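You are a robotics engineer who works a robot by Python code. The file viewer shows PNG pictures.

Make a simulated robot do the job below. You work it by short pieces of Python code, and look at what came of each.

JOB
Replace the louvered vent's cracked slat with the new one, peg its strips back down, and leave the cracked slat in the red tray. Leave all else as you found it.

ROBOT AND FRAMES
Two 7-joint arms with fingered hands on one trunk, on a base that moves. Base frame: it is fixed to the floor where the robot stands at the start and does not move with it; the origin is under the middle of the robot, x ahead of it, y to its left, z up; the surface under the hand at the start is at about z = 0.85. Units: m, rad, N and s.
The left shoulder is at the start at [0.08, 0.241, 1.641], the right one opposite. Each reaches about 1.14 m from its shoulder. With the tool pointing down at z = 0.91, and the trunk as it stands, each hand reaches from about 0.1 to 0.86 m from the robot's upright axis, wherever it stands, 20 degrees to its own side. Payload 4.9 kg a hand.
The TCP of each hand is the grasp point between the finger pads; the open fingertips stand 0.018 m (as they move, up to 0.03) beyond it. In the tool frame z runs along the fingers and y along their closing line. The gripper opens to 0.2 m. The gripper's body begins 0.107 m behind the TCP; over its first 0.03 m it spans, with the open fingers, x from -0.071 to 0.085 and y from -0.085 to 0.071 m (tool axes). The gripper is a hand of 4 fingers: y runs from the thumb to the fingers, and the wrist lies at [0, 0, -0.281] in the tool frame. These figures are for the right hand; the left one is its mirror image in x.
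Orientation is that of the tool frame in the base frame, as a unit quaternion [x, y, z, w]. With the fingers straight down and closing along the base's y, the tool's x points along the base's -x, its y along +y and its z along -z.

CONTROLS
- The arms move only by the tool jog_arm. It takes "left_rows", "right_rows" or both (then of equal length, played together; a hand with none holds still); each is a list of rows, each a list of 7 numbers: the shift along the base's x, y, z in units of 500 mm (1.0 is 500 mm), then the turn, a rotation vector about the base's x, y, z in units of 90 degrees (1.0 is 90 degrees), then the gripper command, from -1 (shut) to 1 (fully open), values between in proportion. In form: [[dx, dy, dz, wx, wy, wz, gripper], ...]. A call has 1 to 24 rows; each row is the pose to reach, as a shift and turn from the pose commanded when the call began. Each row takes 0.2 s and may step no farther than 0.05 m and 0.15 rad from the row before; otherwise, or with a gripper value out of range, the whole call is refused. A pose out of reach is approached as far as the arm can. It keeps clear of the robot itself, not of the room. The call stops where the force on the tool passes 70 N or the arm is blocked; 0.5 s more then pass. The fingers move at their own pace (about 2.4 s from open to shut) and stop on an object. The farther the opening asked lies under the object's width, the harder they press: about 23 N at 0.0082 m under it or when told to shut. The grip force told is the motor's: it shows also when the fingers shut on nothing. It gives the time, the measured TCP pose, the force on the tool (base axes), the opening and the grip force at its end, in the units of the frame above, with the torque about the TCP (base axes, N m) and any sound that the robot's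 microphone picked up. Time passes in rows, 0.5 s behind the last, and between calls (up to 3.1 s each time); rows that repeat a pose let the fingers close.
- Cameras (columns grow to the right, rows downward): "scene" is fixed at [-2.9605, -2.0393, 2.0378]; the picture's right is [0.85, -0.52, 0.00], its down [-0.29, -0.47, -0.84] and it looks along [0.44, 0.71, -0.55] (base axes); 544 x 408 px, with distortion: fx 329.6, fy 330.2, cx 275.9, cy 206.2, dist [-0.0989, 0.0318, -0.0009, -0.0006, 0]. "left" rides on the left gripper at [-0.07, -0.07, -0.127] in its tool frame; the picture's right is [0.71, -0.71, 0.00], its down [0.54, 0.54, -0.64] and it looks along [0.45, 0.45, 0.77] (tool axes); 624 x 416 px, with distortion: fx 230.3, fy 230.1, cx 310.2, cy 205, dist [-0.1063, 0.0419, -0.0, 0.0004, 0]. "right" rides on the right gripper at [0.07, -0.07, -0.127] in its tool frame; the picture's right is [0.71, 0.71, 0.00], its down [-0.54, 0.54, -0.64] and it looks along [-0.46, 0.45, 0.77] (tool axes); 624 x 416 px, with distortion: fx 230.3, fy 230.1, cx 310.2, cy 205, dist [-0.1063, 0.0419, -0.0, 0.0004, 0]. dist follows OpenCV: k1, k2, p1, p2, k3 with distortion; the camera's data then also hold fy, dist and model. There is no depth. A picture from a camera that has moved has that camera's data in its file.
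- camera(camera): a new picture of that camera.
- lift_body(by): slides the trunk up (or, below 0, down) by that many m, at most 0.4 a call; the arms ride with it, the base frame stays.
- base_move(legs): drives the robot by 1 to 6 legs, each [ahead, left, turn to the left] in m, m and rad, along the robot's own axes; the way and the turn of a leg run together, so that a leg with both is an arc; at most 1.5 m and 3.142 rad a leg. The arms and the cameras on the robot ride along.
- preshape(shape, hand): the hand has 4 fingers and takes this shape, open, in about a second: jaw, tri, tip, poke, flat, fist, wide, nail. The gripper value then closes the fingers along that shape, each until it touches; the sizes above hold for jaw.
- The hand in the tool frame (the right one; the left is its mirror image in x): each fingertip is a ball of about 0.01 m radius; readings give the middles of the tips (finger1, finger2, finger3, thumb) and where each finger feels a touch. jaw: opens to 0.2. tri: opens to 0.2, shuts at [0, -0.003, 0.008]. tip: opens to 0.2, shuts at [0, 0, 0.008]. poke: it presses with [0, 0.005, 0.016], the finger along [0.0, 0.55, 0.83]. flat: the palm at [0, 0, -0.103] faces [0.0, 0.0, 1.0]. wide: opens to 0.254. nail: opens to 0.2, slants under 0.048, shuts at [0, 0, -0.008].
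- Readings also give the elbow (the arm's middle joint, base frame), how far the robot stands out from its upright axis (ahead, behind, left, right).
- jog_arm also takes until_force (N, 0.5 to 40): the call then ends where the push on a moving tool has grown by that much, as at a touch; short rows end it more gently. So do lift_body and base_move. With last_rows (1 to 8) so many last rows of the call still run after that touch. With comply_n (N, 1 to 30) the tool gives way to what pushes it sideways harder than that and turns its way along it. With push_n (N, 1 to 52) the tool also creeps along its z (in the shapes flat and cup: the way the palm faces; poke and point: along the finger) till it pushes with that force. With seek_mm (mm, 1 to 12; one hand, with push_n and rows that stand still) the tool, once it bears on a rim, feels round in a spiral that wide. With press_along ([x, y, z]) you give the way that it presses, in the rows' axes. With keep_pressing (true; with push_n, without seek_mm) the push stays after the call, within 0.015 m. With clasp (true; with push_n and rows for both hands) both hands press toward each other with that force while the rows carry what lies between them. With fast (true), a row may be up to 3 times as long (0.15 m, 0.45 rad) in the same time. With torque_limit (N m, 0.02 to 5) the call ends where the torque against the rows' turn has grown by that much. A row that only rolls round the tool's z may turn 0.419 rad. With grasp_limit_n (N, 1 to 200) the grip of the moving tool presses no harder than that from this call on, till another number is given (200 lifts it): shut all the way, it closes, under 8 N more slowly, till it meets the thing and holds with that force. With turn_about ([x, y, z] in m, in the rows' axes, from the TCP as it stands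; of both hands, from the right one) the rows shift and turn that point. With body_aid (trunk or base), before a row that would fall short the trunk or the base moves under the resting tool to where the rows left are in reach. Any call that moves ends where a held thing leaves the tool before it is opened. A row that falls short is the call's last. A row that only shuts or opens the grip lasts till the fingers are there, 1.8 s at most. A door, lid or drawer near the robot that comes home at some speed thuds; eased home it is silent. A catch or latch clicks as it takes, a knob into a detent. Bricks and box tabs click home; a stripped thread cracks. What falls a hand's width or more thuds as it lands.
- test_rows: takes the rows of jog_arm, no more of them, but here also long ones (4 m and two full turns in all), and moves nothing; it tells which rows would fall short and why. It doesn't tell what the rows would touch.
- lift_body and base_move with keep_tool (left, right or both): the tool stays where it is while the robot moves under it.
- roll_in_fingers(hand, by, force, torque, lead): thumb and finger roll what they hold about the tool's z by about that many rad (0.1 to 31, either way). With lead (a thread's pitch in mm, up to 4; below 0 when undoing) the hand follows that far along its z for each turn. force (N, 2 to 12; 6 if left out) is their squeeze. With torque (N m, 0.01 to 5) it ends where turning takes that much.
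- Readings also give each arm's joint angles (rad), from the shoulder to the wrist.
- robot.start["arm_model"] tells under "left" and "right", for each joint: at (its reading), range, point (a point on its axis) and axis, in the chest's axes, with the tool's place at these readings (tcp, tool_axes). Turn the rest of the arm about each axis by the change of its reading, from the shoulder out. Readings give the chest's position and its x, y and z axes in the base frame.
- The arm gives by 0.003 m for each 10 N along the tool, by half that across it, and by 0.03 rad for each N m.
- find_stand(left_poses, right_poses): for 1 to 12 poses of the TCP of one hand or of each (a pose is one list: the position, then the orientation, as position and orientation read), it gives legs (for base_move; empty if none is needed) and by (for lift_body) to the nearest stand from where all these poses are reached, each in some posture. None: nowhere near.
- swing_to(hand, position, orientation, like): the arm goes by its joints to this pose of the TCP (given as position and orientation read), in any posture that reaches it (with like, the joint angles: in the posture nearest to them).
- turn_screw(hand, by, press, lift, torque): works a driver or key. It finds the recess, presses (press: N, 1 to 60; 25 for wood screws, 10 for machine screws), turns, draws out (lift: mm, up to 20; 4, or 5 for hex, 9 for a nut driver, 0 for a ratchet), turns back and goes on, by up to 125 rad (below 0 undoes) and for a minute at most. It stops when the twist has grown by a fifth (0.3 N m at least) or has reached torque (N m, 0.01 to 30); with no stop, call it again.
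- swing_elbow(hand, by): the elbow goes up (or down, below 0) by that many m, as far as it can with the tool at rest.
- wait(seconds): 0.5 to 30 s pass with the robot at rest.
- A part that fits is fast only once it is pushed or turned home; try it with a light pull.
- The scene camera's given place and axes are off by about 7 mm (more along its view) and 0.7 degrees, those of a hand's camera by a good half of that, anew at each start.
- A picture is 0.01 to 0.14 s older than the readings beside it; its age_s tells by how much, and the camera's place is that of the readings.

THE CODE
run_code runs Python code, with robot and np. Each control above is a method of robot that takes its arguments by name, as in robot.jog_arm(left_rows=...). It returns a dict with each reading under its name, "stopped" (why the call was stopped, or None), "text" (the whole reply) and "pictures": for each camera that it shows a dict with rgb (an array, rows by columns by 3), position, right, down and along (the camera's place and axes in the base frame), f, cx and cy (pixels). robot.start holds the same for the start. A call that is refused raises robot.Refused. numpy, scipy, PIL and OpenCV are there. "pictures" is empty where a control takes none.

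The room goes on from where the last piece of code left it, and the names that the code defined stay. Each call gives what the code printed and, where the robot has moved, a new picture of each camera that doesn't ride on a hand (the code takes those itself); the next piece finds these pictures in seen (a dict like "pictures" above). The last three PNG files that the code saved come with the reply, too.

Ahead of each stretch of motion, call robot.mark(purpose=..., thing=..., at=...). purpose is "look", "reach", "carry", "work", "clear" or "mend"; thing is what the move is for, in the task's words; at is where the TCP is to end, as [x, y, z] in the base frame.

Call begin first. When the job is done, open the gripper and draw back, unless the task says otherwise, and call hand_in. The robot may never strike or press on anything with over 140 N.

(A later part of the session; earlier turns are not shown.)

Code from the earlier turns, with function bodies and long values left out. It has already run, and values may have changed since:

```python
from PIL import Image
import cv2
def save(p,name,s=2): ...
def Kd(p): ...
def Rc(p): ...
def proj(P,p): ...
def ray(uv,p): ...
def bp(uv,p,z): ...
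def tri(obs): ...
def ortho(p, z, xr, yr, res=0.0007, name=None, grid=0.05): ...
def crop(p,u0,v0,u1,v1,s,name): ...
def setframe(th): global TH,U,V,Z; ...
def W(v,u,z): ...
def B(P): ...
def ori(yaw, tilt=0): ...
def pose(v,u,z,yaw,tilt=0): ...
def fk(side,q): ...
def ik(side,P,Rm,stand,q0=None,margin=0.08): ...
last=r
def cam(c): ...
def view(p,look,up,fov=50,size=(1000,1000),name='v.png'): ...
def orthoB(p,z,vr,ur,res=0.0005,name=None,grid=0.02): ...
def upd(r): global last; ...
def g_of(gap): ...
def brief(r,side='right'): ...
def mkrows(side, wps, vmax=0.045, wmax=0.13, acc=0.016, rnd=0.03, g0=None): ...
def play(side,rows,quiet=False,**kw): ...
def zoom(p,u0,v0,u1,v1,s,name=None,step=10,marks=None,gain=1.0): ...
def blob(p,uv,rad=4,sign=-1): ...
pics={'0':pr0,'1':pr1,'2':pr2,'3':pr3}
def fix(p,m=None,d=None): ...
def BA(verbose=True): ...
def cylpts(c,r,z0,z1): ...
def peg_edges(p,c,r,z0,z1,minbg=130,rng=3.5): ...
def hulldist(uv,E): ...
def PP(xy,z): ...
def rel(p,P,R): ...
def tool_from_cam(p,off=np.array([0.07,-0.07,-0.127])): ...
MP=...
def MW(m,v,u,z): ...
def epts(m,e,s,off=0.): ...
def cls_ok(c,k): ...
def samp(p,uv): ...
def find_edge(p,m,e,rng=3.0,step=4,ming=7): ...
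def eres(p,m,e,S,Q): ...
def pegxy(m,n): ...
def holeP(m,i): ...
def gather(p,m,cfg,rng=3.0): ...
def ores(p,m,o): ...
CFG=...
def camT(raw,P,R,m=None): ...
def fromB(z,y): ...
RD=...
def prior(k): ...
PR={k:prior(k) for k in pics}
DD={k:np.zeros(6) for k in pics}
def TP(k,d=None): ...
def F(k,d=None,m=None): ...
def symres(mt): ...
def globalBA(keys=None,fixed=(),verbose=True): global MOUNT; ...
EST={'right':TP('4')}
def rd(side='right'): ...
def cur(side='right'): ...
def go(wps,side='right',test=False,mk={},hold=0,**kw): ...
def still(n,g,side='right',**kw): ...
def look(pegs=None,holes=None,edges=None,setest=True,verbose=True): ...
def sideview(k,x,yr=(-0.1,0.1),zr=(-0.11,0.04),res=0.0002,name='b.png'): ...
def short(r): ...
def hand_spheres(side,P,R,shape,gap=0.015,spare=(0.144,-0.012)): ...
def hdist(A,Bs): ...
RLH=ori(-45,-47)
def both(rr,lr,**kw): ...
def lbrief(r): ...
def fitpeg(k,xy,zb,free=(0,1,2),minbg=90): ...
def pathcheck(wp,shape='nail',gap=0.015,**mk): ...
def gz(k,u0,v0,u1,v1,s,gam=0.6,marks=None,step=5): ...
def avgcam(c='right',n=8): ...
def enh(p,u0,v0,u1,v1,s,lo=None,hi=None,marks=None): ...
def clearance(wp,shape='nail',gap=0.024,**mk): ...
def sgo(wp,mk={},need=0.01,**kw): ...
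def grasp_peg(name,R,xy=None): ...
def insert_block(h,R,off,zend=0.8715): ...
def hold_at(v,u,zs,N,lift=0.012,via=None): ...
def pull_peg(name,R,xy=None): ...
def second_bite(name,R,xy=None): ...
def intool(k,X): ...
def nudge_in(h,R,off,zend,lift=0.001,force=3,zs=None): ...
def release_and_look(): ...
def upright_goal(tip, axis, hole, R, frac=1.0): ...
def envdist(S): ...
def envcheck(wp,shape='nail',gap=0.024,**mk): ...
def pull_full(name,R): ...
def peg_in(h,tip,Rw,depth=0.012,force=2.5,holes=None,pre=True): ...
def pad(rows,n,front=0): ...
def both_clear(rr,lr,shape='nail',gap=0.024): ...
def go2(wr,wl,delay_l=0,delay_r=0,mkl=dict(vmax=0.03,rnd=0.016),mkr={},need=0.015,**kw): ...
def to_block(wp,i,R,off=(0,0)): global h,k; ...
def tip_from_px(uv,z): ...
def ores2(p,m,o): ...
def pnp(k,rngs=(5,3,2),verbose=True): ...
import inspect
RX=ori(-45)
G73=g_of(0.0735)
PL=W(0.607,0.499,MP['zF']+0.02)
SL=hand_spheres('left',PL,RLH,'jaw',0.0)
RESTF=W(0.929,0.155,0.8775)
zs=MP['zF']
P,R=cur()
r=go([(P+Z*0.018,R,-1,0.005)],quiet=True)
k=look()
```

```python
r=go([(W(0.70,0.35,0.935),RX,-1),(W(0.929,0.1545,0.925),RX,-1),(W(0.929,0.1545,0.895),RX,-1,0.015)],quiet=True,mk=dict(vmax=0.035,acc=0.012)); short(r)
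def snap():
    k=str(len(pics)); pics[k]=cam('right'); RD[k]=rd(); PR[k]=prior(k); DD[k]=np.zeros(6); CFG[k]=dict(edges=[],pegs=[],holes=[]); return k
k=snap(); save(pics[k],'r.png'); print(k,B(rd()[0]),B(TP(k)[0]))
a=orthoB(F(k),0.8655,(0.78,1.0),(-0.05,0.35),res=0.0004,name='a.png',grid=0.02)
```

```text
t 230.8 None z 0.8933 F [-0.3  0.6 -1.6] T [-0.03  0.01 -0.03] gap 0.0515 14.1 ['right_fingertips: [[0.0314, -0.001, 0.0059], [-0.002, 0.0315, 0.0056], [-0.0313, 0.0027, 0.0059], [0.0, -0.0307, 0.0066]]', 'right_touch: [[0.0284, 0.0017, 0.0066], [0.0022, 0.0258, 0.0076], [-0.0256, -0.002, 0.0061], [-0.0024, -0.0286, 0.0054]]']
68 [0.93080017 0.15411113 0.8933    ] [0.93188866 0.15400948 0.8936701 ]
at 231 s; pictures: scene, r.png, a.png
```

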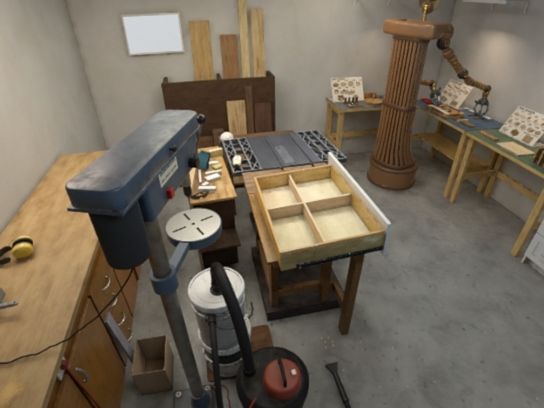

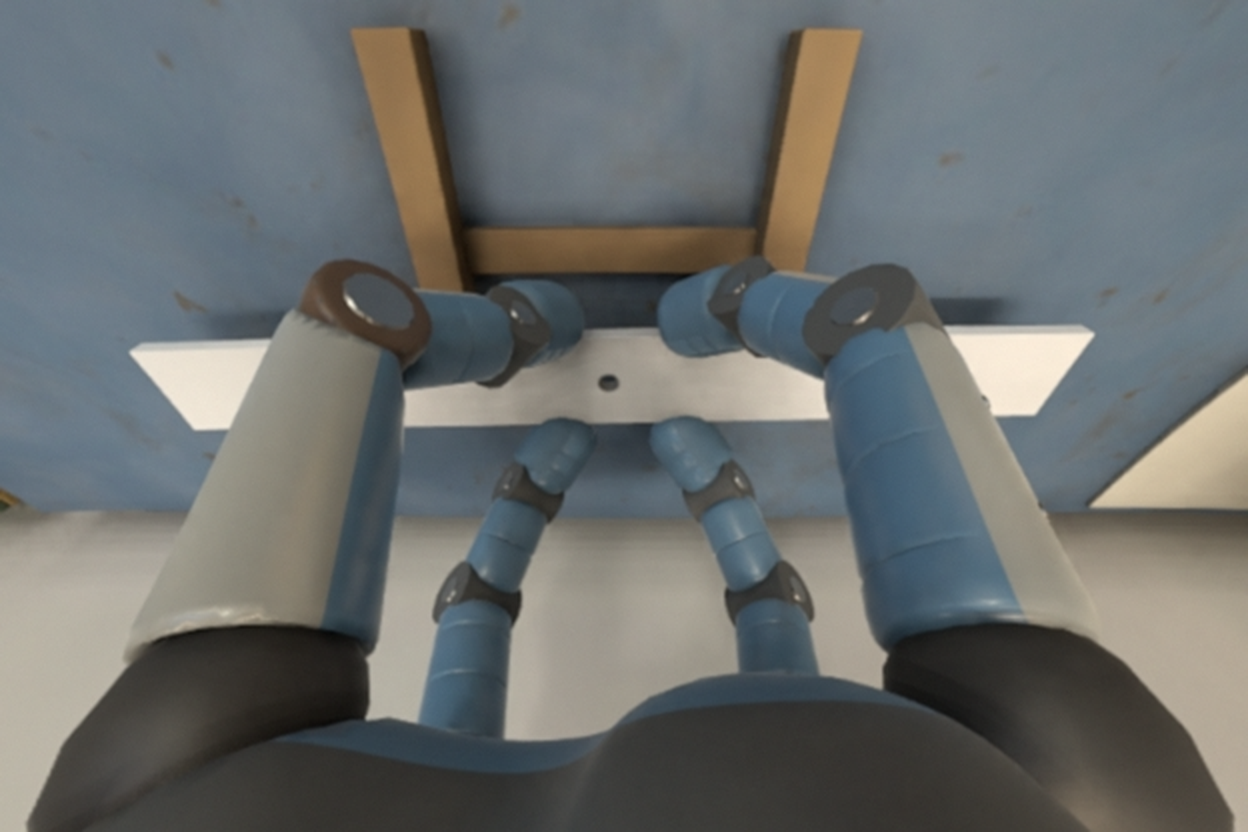

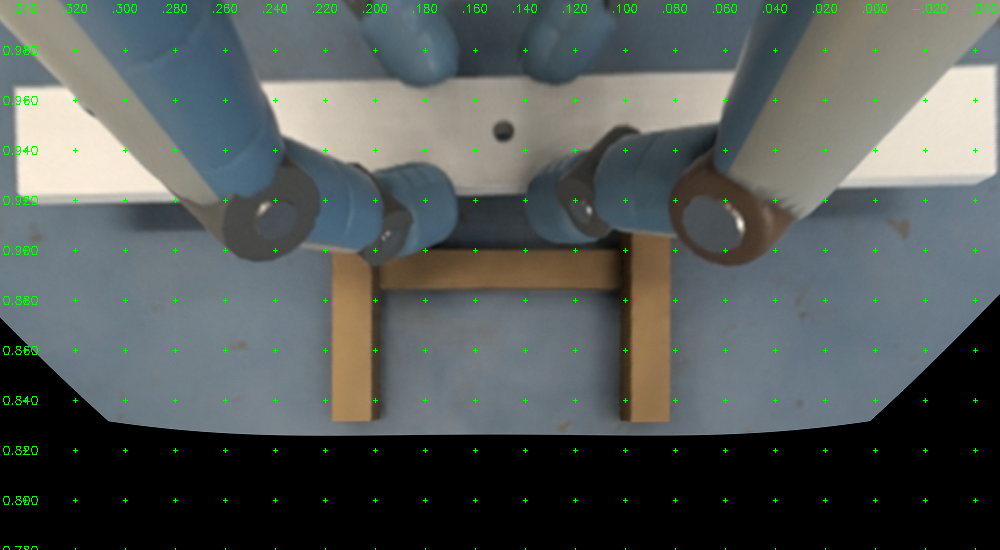

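```python
P,R=cur()
r=go([(P-Z*0.023,R,-1,0.005)],quiet=True,until_force=3); short(r); print(B(rd()[0]))
k=snap(); save(pics[k],'r.png')
```

```text
t 232.4 stopped in row 5 (right hand): the force on the tool changed by as much as was asked; the commanded pose now lies on the row's line, as far along as the tool got z 0.8752 F [-0.7 -1.1  0.3] T [ 0.03 -0.01 -0.01] gap 0.0515 13.8 ['right_fingertips: [[0.0314, -0.001, 0.0059], [-0.002, 0.0315, 0.0056], [-0.0313, 0.0027, 0.0059], [0.0011, -0.0321, 0.006]]', 'right_touch: [[0.0288, 0.0003, 0.0054], [0.0027, 0.0264, 0.0061], [-0.0263, -0.0021, 0.0062], [-0.0018, -0.0283, 0.0054]]']
[0.92896555 0.15455176 0.8752    ]
at 232 s; pictures: scene, r.png
```

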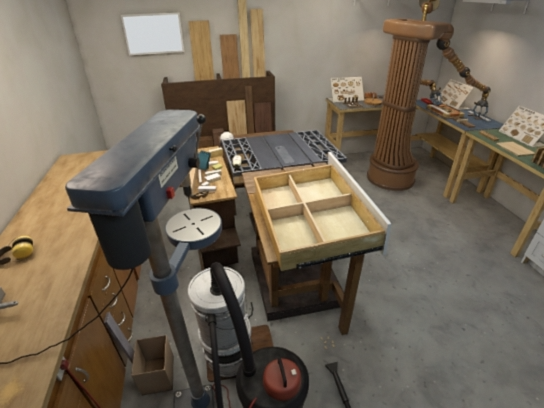

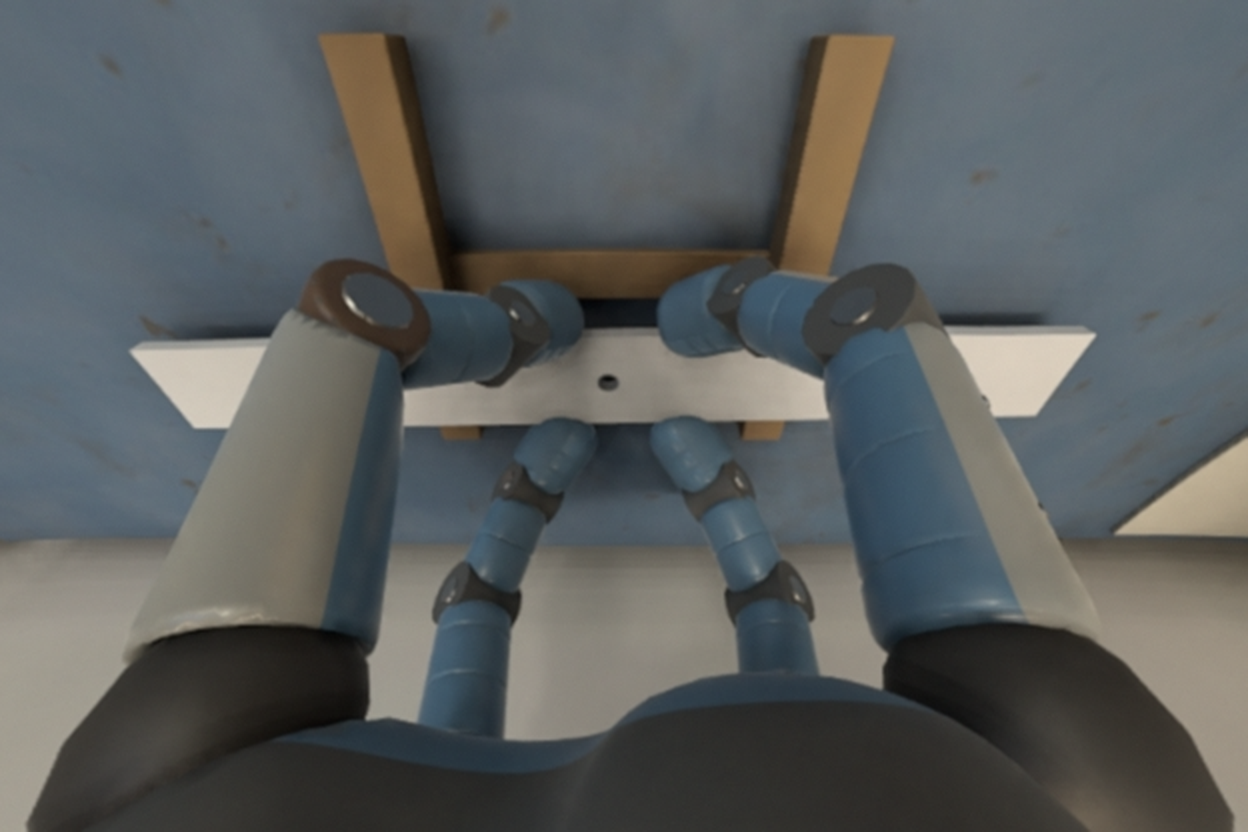

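```python
FARREST=(rd()[0].copy(),rd()[1]); 
robot.mark(purpose='clear',thing='far strip of the louvered vent',at=W(0.929,0.155,0.90).tolist())
r=still(3,G73,quiet=True); short(r)
kF=snap(); save(pics[kF],'a.png')
P=B(cur()[0])
robot.mark(purpose='reach',thing='near strip of the louvered vent',at=W(0.5227,0.3565,0.9075).tolist())
wp=[(W(P[0],P[1],0.905),RX,G73),(W(0.86,0.19,0.945),RX,G73),(W(0.5227,0.3565,0.945),RX,G73),(W(0.5227,0.3565,0.924),RX,G73,0.015)]
print(clearance(wp,'jaw',0.074), envcheck(wp,'jaw',0.074))
if last['right_finger_gap']>0.066:
    r=go(wp,quiet=True); short(r); lbrief(r)
    k=look(); save(pics[k],'r.png')
```

```text
t 234.2 None z 0.875 F [-0.   0.1  0.3] T [ 0.01 -0.01  0.02] gap 0.0741 0.1 ['right_fingertips: [[0.0471, -0.0003, 0.008], [-0.0004, 0.0455, 0.0077], [-0.0467, 0.0003, 0.0075], [0.0002, -0.0472, 0.0079]]']
0.0743 {'blkF1': 0.136, 'blkF1b': 0.156, 'blkF0': 0.026, 'blkF0b': 0.03, 'vent': 0.003, 'pegblock': 0.058, 'base': 0.043, 'bench': 0.005, 'card': 0.172}
t 238.3 None z 0.9259 F [-0.1  0.1 -0.6] T [-0.01 -0.04  0.  ] gap 0.074 0.2 ['right_fingertips: [[0.0471, -0.0003, 0.008], [-0.0004, 0.0455, 0.0077], [-0.0467, 0.0003, 0.0075], [0.0002, -0.0472, 0.0079]]']
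L None [0.6056 0.4987 0.9153] F [-2.  -0.3 11.1] T [-0.01  0.07  0.  ] 0.0006 ['left_fingertips: [[-0.0117, -0.0023, 0.0093], [-0.0009, 0.0101, 0.0086], [0.01, -0.0001, 0.0076], [0.0003, -0.0117, 0.0091]]', 'left_touch: [-, [0.0023, 0.0112, 0.0113], [0.0113, 0.0022, 0.0104], -]']
pic 71 TCP [0.5228 0.358  0.9275] z-> [-6.0e-04 -1.1e-03 -1.0e+00] y-> [ 0.7053  0.7089 -0.0012] d [-0.3  0.5  0.6  1.   1.   2.7] n 86 sd [0.53 0.36 0.1 ]
   vs tracked [0.1 1.5 3.5] [-1.1  0.6  2.5]
at 238 s; pictures: scene, a.png, r.png
```

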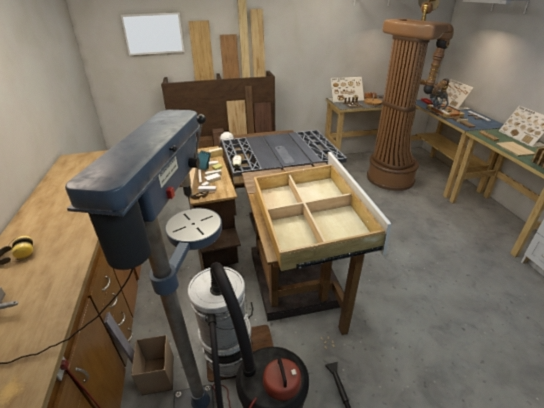

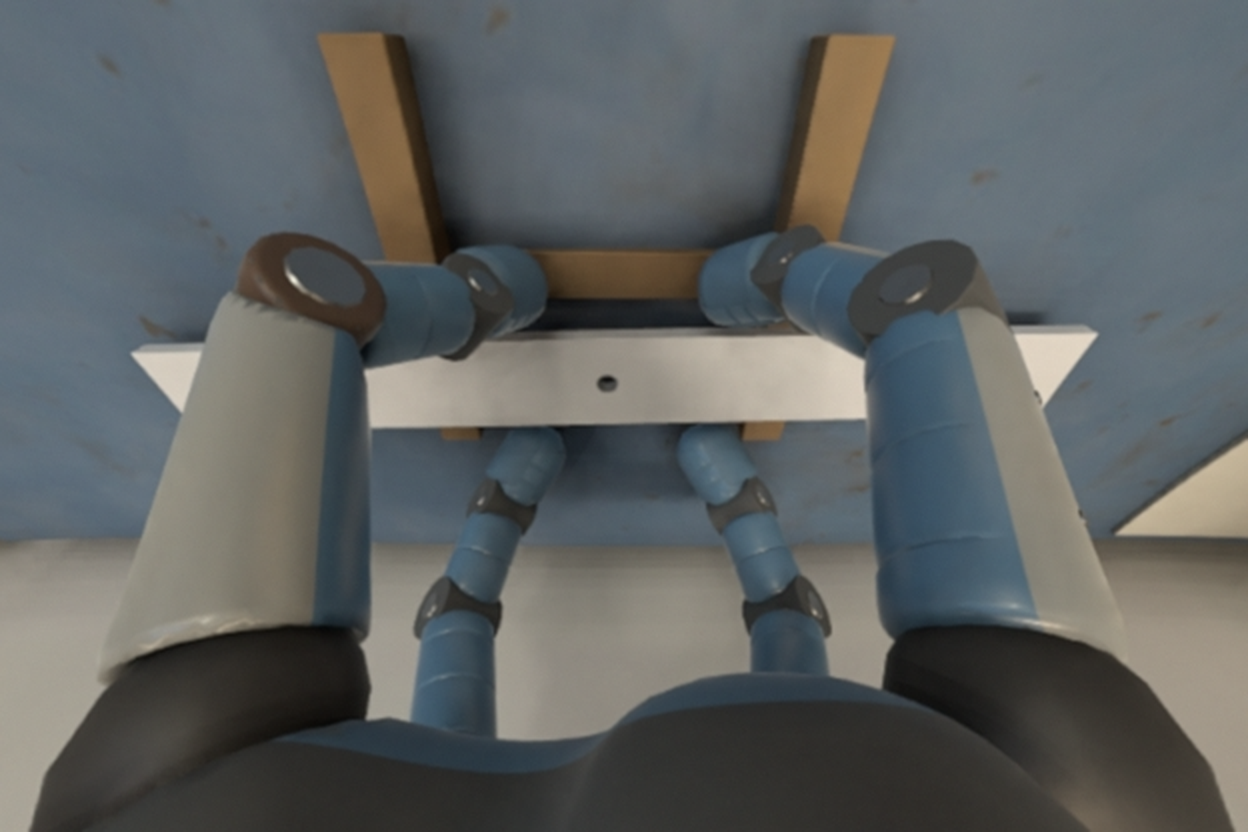

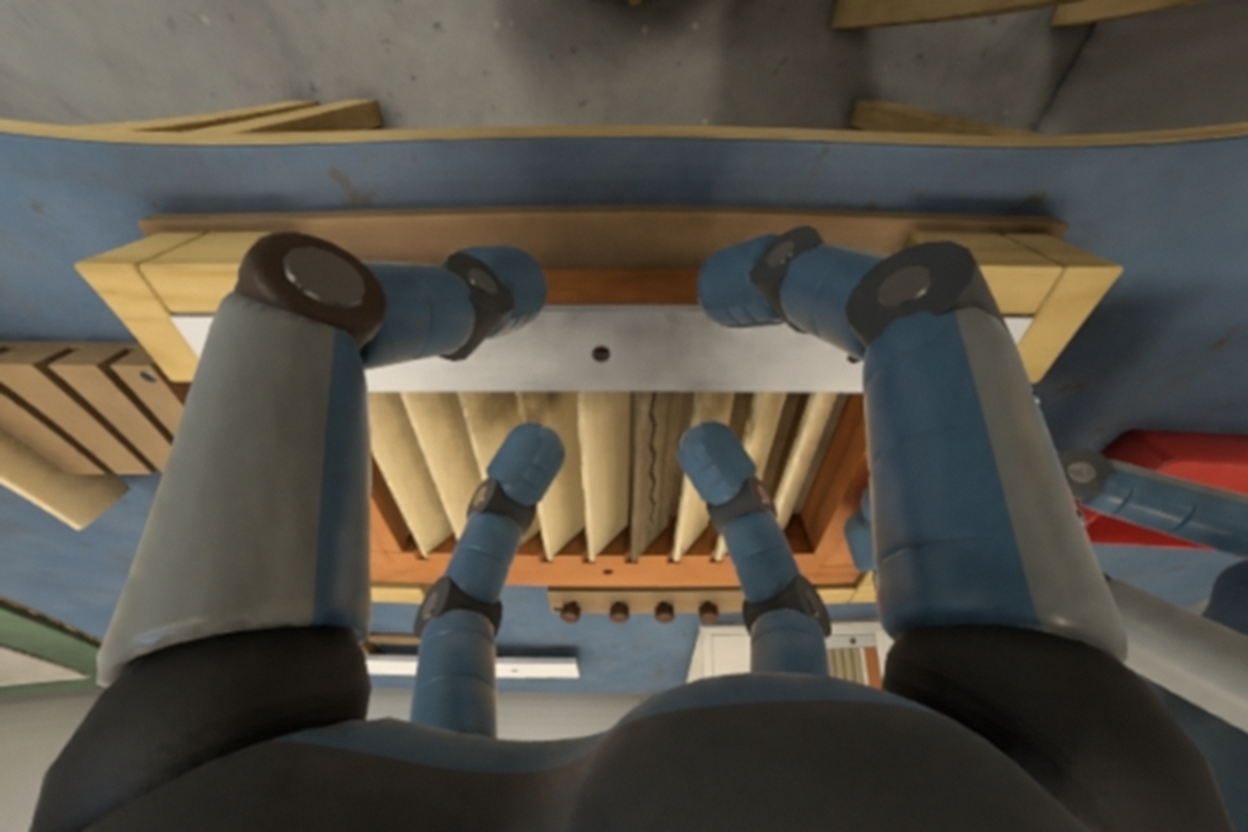

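```python
kA=k
r=go([(W(0.5228,0.3565,0.915),RX,g_of(0.071)),(W(0.5228,0.3565,0.9068),RX,g_of(0.064),0.005)],mk=dict(rnd=0.006),quiet=True,until_force=9); short(r)
robot.mark(purpose='work',thing='near strip of the louvered vent',at=W(0.5228,0.3565,0.9068).tolist())
r=still(3,-1,quiet=True,grasp_limit_n=14); short(r)
k=look(); save(pics[k],'a.png'); kNgrip=k
```

```text
t 239.8 None z 0.905 F [-0.1 -1.3  0.6] T [ 0.04 -0.04 -0.01] gap 0.0639 0.0 ['right_fingertips: [[0.0402, -0.0003, 0.0075], [-0.0012, 0.039, 0.0063], [-0.0396, 0.0021, 0.0069], [0.0007, -0.0406, 0.0074]]', 'right_touch: [-, [0.0055, 0.0419, 0.012], -, -]']
t 241.7 None z 0.905 F [ 0.3 -0.6  0.3] T [0.05 0.04 0.07] gap 0.0523 13.9 ['right_fingertips: [[0.028, -0.0039, 0.0052], [-0.0022, 0.0331, 0.006], [-0.0334, 0.0024, 0.0064], [0.0006, -0.0299, 0.0047]]', 'right_touch: [[0.0243, 0.0012, 0.0127], [-0.001, 0.0298, 0.0106], [-0.0301, 0.0006, 0.0126], [-0.003, -0.0275, 0.0057]]']
pic 72 TCP [0.5223 0.3553 0.9064] z-> [-0.0017  0.0012 -1.    ] y-> [ 7.053e-01  7.089e-01 -3.000e-04] d [ 0.1 -0.5  0.6 -0.8  0.1 -0.9] n 90 sd [0.23 0.32 0.09]
   vs tracked [-0.5 -1.2 -0.4] [1.2 1.7 2.6]
at 242 s; pictures: scene, a.png
```

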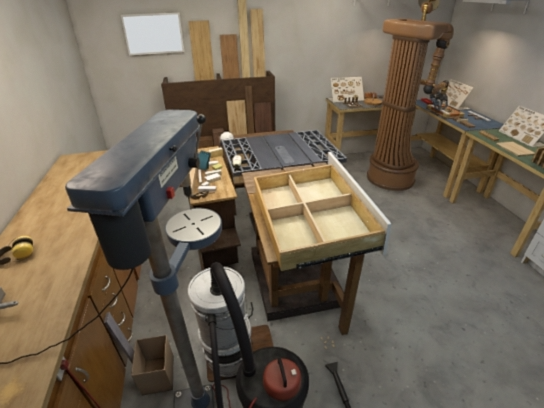

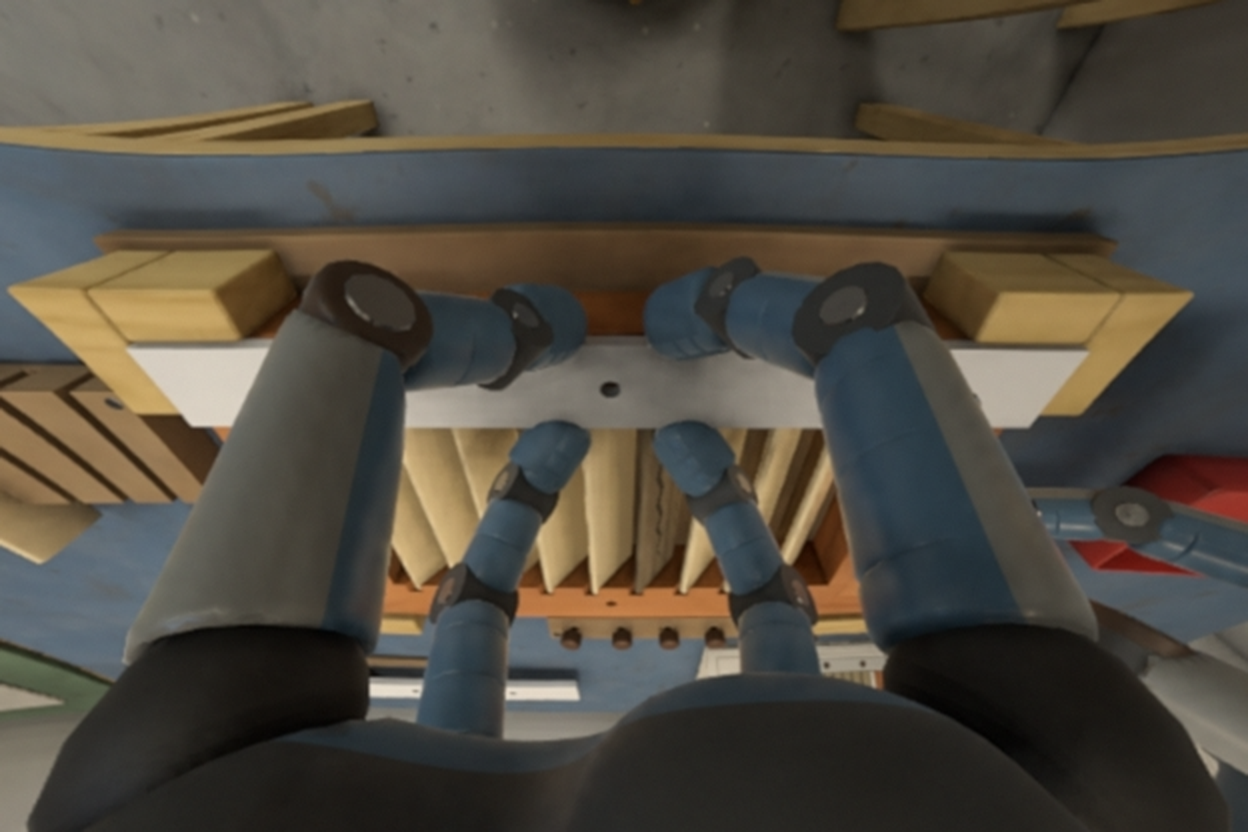

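```python
robot.mark(purpose='carry',thing='near strip of the louvered vent',at=W(0.856,0.1545,0.875).tolist())
P,R=cur()
r=go([(P+Z*0.02,R,-1,0.005)],quiet=True); short(r)
k=look(); save(pics[k],'a.png'); kNup=k
print('left',last['left_ft_force'])
```

```text
t 243.2 None z 0.9249 F [-0.   0.4 -0.3] T [0.03 0.01 0.04] gap 0.0518 14.1 ['right_fingertips: [[0.0274, -0.0036, 0.005], [-0.0028, 0.0291, 0.0037], [-0.0274, 0.0046, 0.0054], [-0.0006, -0.0291, 0.0049]]', 'right_touch: [[0.0246, -0.0013, 0.0049], [-0.001, 0.0255, 0.0045], [-0.0258, 0.001, 0.005], [-0.0025, -0.0268, 0.0053]]']
pic 73 TCP [0.5216 0.3551 0.9256] z-> [ 4.0e-04 -1.1e-03 -1.0e+00] y-> [ 7.051e-01  7.092e-01 -4.000e-04] d [-0.5 -0.1  0.1 -0.4  1.2  2.4] n 47 sd [0.55 0.35 0.1 ]
   vs tracked [-0.7 -0.2 -0.9] [-2.2 -2.1  0.3]
left [-0.6, -0.4, 11.9]
at 243 s; pictures: scene, a.png
```

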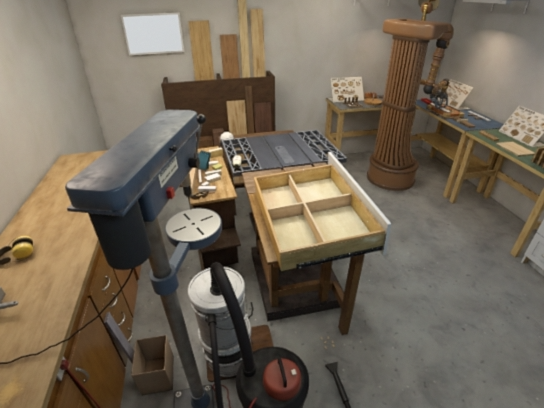

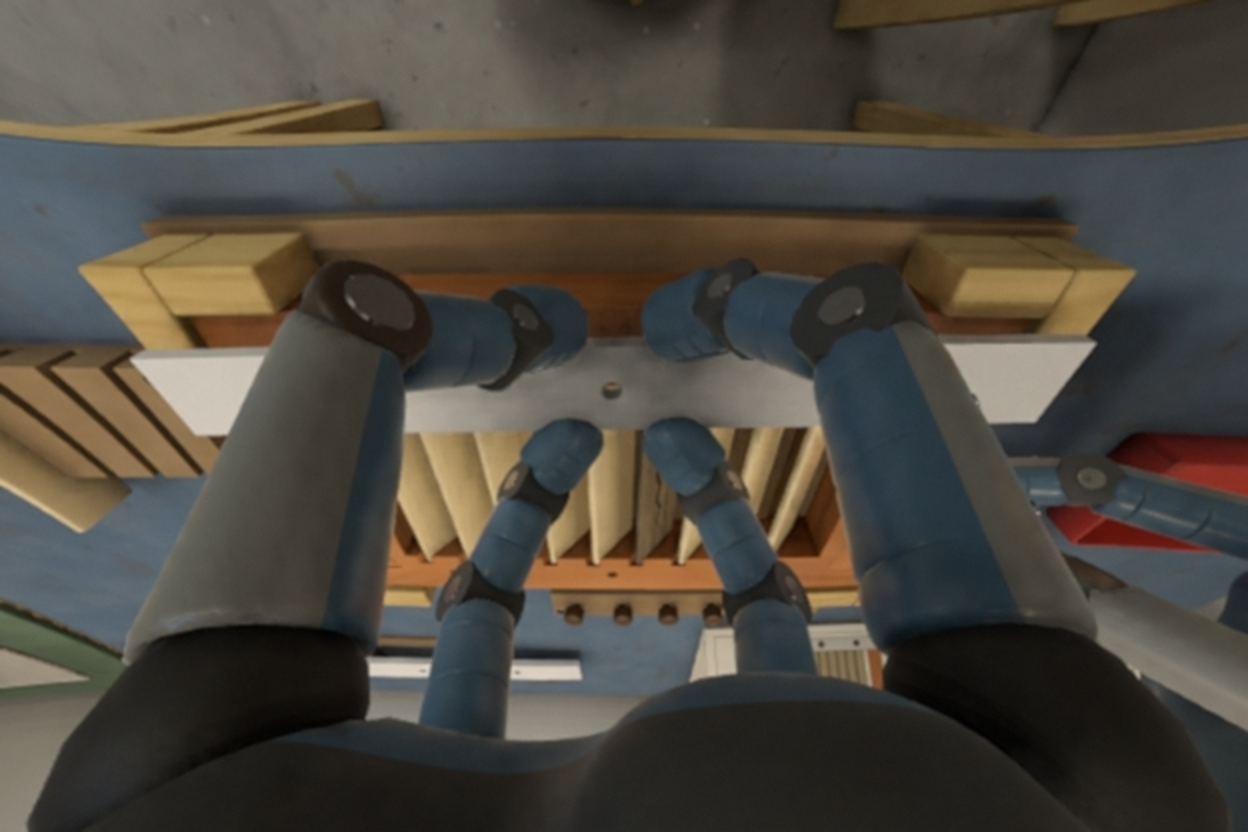

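```python
wp=[(W(0.525,0.285,0.948),RX,-1),(W(0.857,0.1545,0.935),RX,-1),(W(0.857,0.1545,0.887),RX,-1,0.015)]
r=go(wp,quiet=True,mk=dict(vmax=0.035,acc=0.012)); short(r)
k=snap(); save(pics[k],'a.png'); print(B(rd()[0]))
if not r['stopped'] and last['right_finger_force']>10:
    P,R=cur()
    r=go([(P-Z*0.016,R,-1,0.005)],quiet=True,until_force=3); short(r); print(B(rd()[0]))
    k=snap(); save(pics[k],'r.png')
```

```text
t 247.8 None z 0.8868 F [ 0.3 -0.3  0. ] T [0.01 0.01 0.  ] gap 0.052 13.6 ['right_fingertips: [[0.0284, -0.0051, 0.0046], [-0.0035, 0.03, 0.0043], [-0.03, 0.003, 0.0058], [-0.0006, -0.0291, 0.0049]]', 'right_touch: [[0.0229, -0.001, 0.0037], [0.0, 0.0268, 0.0049], [-0.0276, -0.0003, 0.0054], [-0.0027, -0.0252, 0.0053]]']
[0.85645496 0.15412159 0.8868    ]
t 249.4 stopped in row 4 (right hand): the force on the tool changed by as much as was asked; the commanded pose now lies on the row's line, as far along as the tool got z 0.8742 F [-0.1 -0.1  0.8] T [ 0.   -0.03  0.  ] gap 0.0511 14.3 ['right_fingertips: [[0.0284, -0.0051, 0.0046], [-0.0013, 0.0299, 0.005], [-0.03, 0.003, 0.0058], [-0.0006, -0.0291, 0.0049]]', 'right_touch: [[0.0232, -0.0013, 0.0038], [0.0012, 0.0272, 0.0045], [-0.0271, -0.0006, 0.0058], [-0.0031, -0.0261, 0.0047]]']
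[0.85752949 0.15469202 0.8742    ]
at 249 s; pictures: scene, a.png, r.png
```

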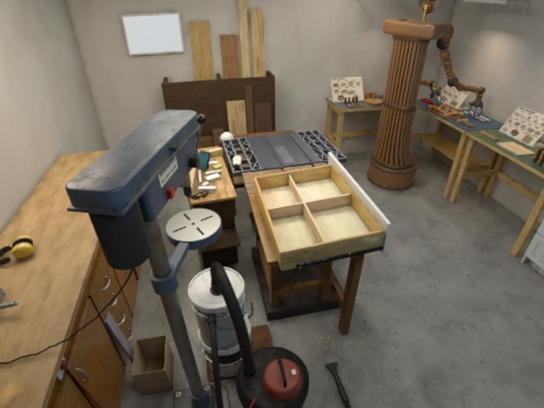

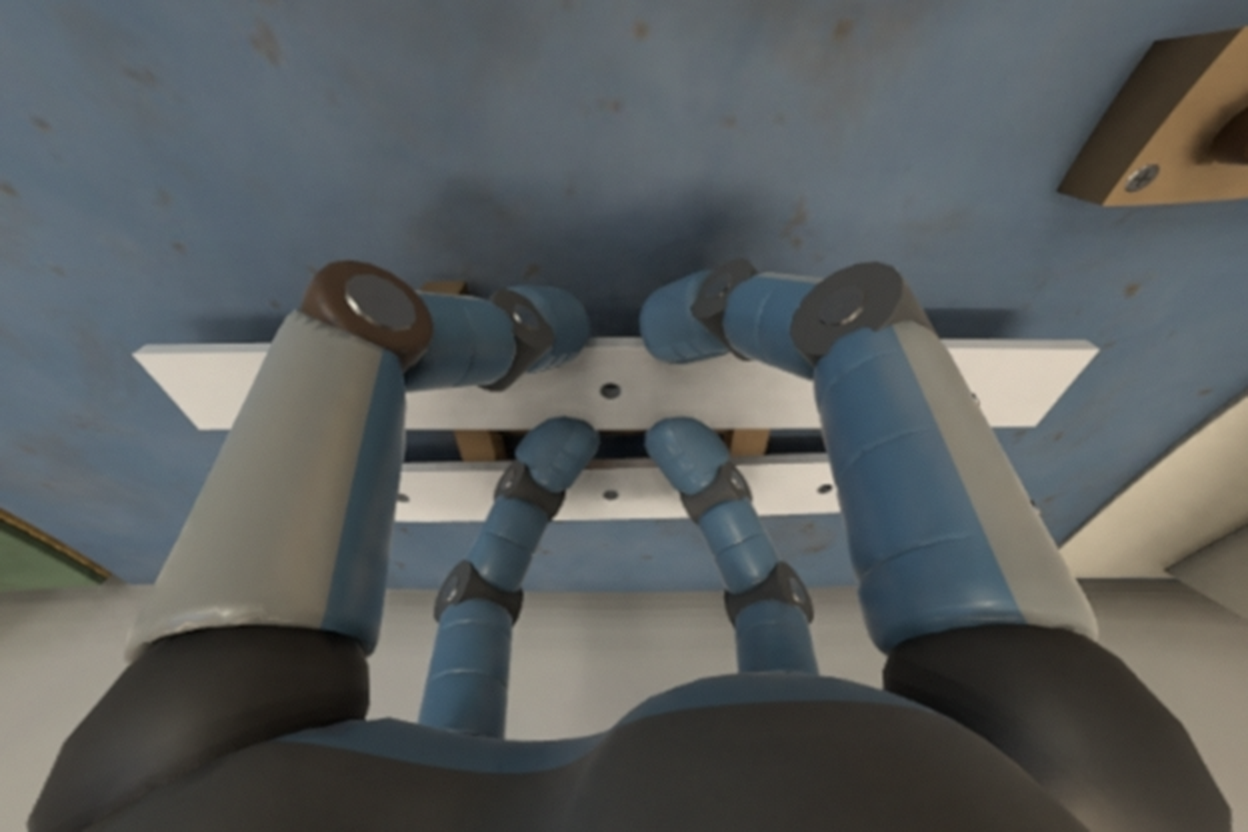

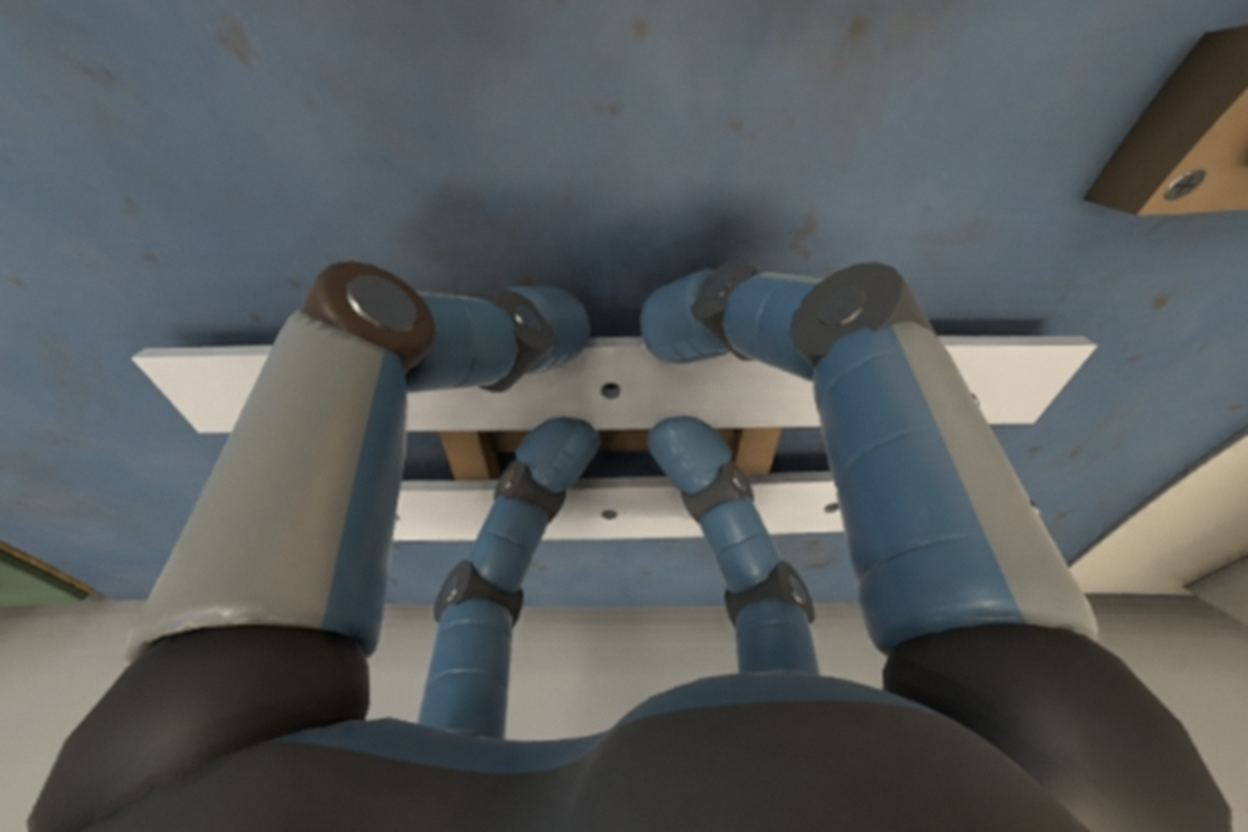

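```python
def orthoV(p,v,ur,zr,res=0.0001,name=None,grid=0.01):
    us=np.arange(ur[0],ur[1],res); zs=np.arange(zr[1],zr[0],-res)
    Zz,Uu=np.meshgrid(zs,us,indexing='ij'); uv=proj(v*V+Uu[...,None]*U+Zz[...,None]*Z,p).astype(np.float32)
    im=np.ascontiguousarray(cv2.remap(p['rgb'],uv[...,0],uv[...,1],cv2.INTER_CUBIC))
    if grid:
        for z in np.arange(np.ceil(zr[0]/grid)*grid,zr[1],grid):
            r=int(round((zr[1]-z)/res)); cv2.putText(im,'%.3f'%z,(2,r+4),0,0.4,(0,255,0),1)
            for u in np.arange(np.ceil(ur[0]/grid)*grid,ur[1],grid):
                c=int(round((u-ur[0])/res)); cv2.drawMarker(im,(c,r),(0,255,0),0,4,1)
        for u in np.arange(np.ceil(ur[0]/grid)*grid,ur[1],grid):
            c=int(round((u-ur[0])/res)); cv2.putText(im,('%.3f'%u).replace('0.','.'),(c-14,12),0,0.38,(0,255,0),1)
    if name: Image.fromarray(im).save(name)
    return im
ims=[orthoV(F(k),0.6717,(0.29,0.43),(0.855,0.905),res=0.00012) for k in ('71','64','67')]
Image.fromarray(np.vstack(ims)).save('a.png')
orthoB(F('71'),0.895,(0.63,0.72),(0.29,0.43),res=0.00012,name='b.png',grid=0.01)
pl=cam('left'); zoom(pl,200,0,420,160,5,name='c.png');
```

```text
at 249 s; pictures: a.png, b.png, c.png
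```

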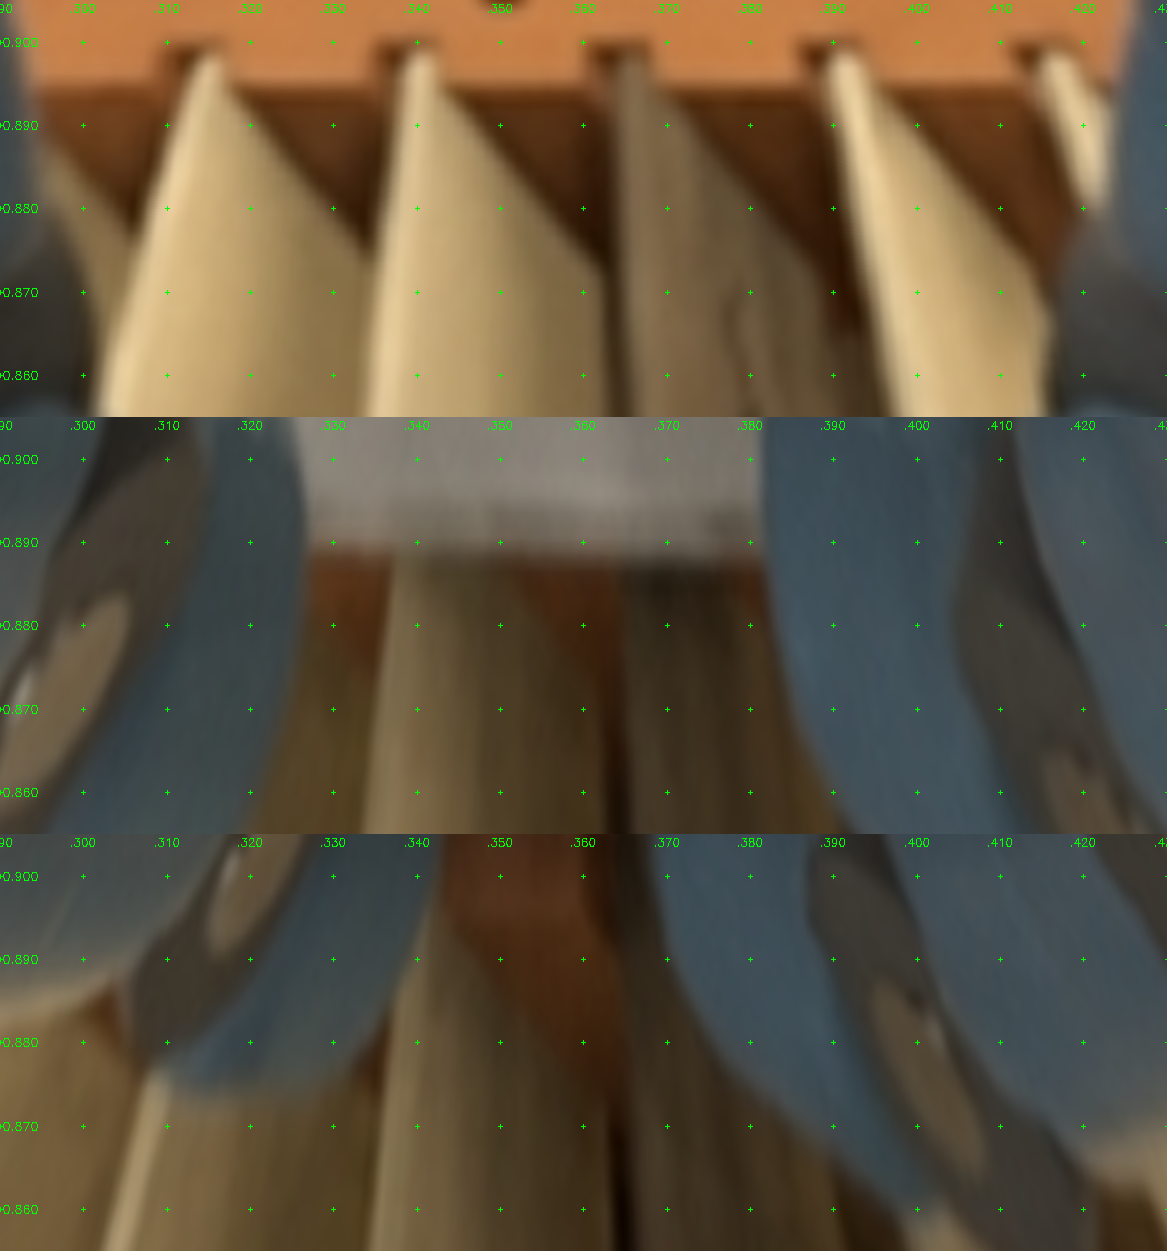

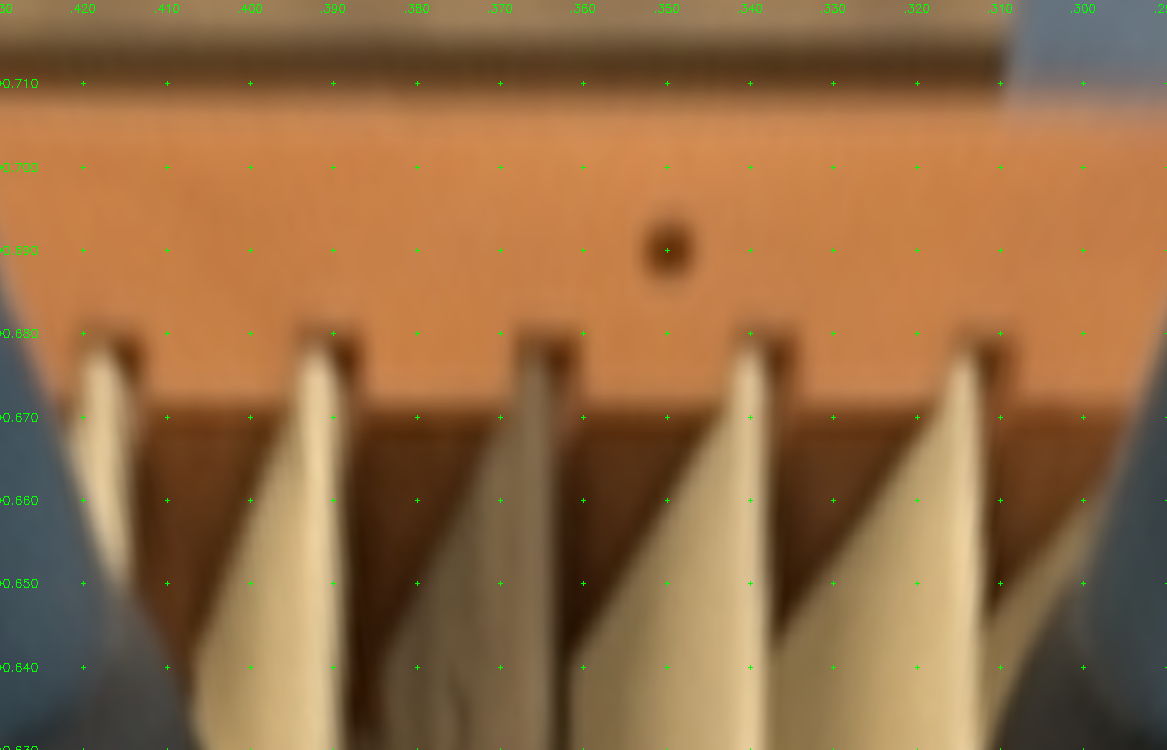

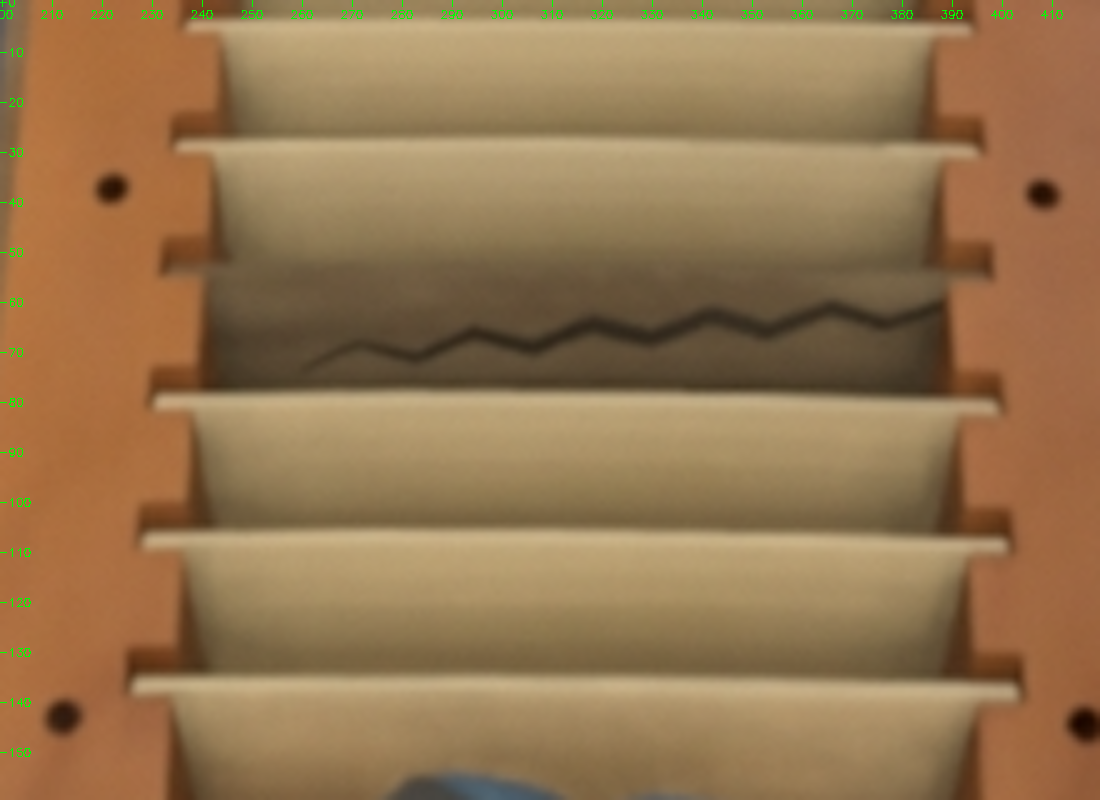

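```python
NEARREST=(rd()[0].copy(),rd()[1])
robot.mark(purpose='clear',thing='near strip of the louvered vent',at=W(0.857,0.155,0.90).tolist())
G68=g_of(0.069)
r=still(3,G68,quiet=True); short(r)
kN=snap(); save(pics[kN],'a.png')
TAU=16; RS=ori(-45,TAU); zt=RS.apply([0,0,1]); print(B(zt))
GS=W(0.607,0.3662,0.9016); G18=g_of(0.018)
P=B(cur()[0])
robot.mark(purpose='reach',thing='cracked slat',at=GS.tolist())
wp=[(W(P[0],P[1],0.905),RX,G68),(W(0.80,0.19,0.945),ori(-45,3),g_of(0.05)),(GS-zt*0.045,RS,G18),(GS-zt*0.02,RS,G18,0.015)]
print(clearance(wp,'jaw',0.05), envcheck(wp,'jaw',0.05))
if last['right_finger_gap']>0.064:
    r=go(wp,quiet=True); short(r); lbrief(r)
    k=look(); save(pics[k],'r.png'); save(cam('left'),'l.png')
```

```text
t 252.0 None z 0.8746 F [0.1 0.  0.3] T [ 0.01 -0.03 -0.01] gap 0.0689 0.1 ['right_fingertips: [[0.0436, -0.0001, 0.0081], [-0.0003, 0.044, 0.0084], [-0.0433, -0.0005, 0.0084], [0.0001, -0.0441, 0.0075]]', 'right_touch: [-, -, [-0.0429, 0.0041, 0.02], -]']
[ 4.37229434e-17  2.75637356e-01 -9.61261696e-01]
0.0793 {'blkF1': 0.106, 'blkF1b': 0.127, 'blkF0': 0.023, 'blkF0b': 0.028, 'vent': -0.006, 'pegblock': 0.064, 'base': 0.034, 'bench': 0.004, 'card': 0.193}
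t 255.7 None z 0.9183 F [-0.5  0.3  0. ] T [-0.01  0.02 -0.01] gap 0.0187 0.1 ['right_fingertips: [[0.0189, -0.0003, 0.0079], [-0.0002, 0.0193, 0.0086], [-0.0191, -0.0002, 0.0081], [-0.0003, -0.0188, 0.0084]]']
L None [0.6071 0.4993 0.9141] F [-0.8 -0.9 11.5] T [-0.03  0.02  0.01] 0.0001 ['left_fingertips: [[-0.0117, -0.0023, 0.0093], [-0.0008, 0.0099, 0.0091], [0.0094, -0.0002, 0.0078], [0.0003, -0.0117, 0.0091]]', 'left_touch: [-, [0.0011, 0.0103, 0.0107], [0.0117, 0.0037, 0.0118], -]']
pic 77 TCP [0.6066 0.3615 0.9192] z-> [ 7.000e-04  2.693e-01 -9.631e-01] y-> [0.7068 0.6811 0.191 ] d [-0.3  1.3  0.4 -2.3  0.4 -1.9] n 140 sd [0.14 0.2  0.07]
   vs tracked [-0.4  0.8 -1.6] [-6.6 -0.8  0.2]
at 256 s; pictures: scene, a.png, r.png, l.png
```

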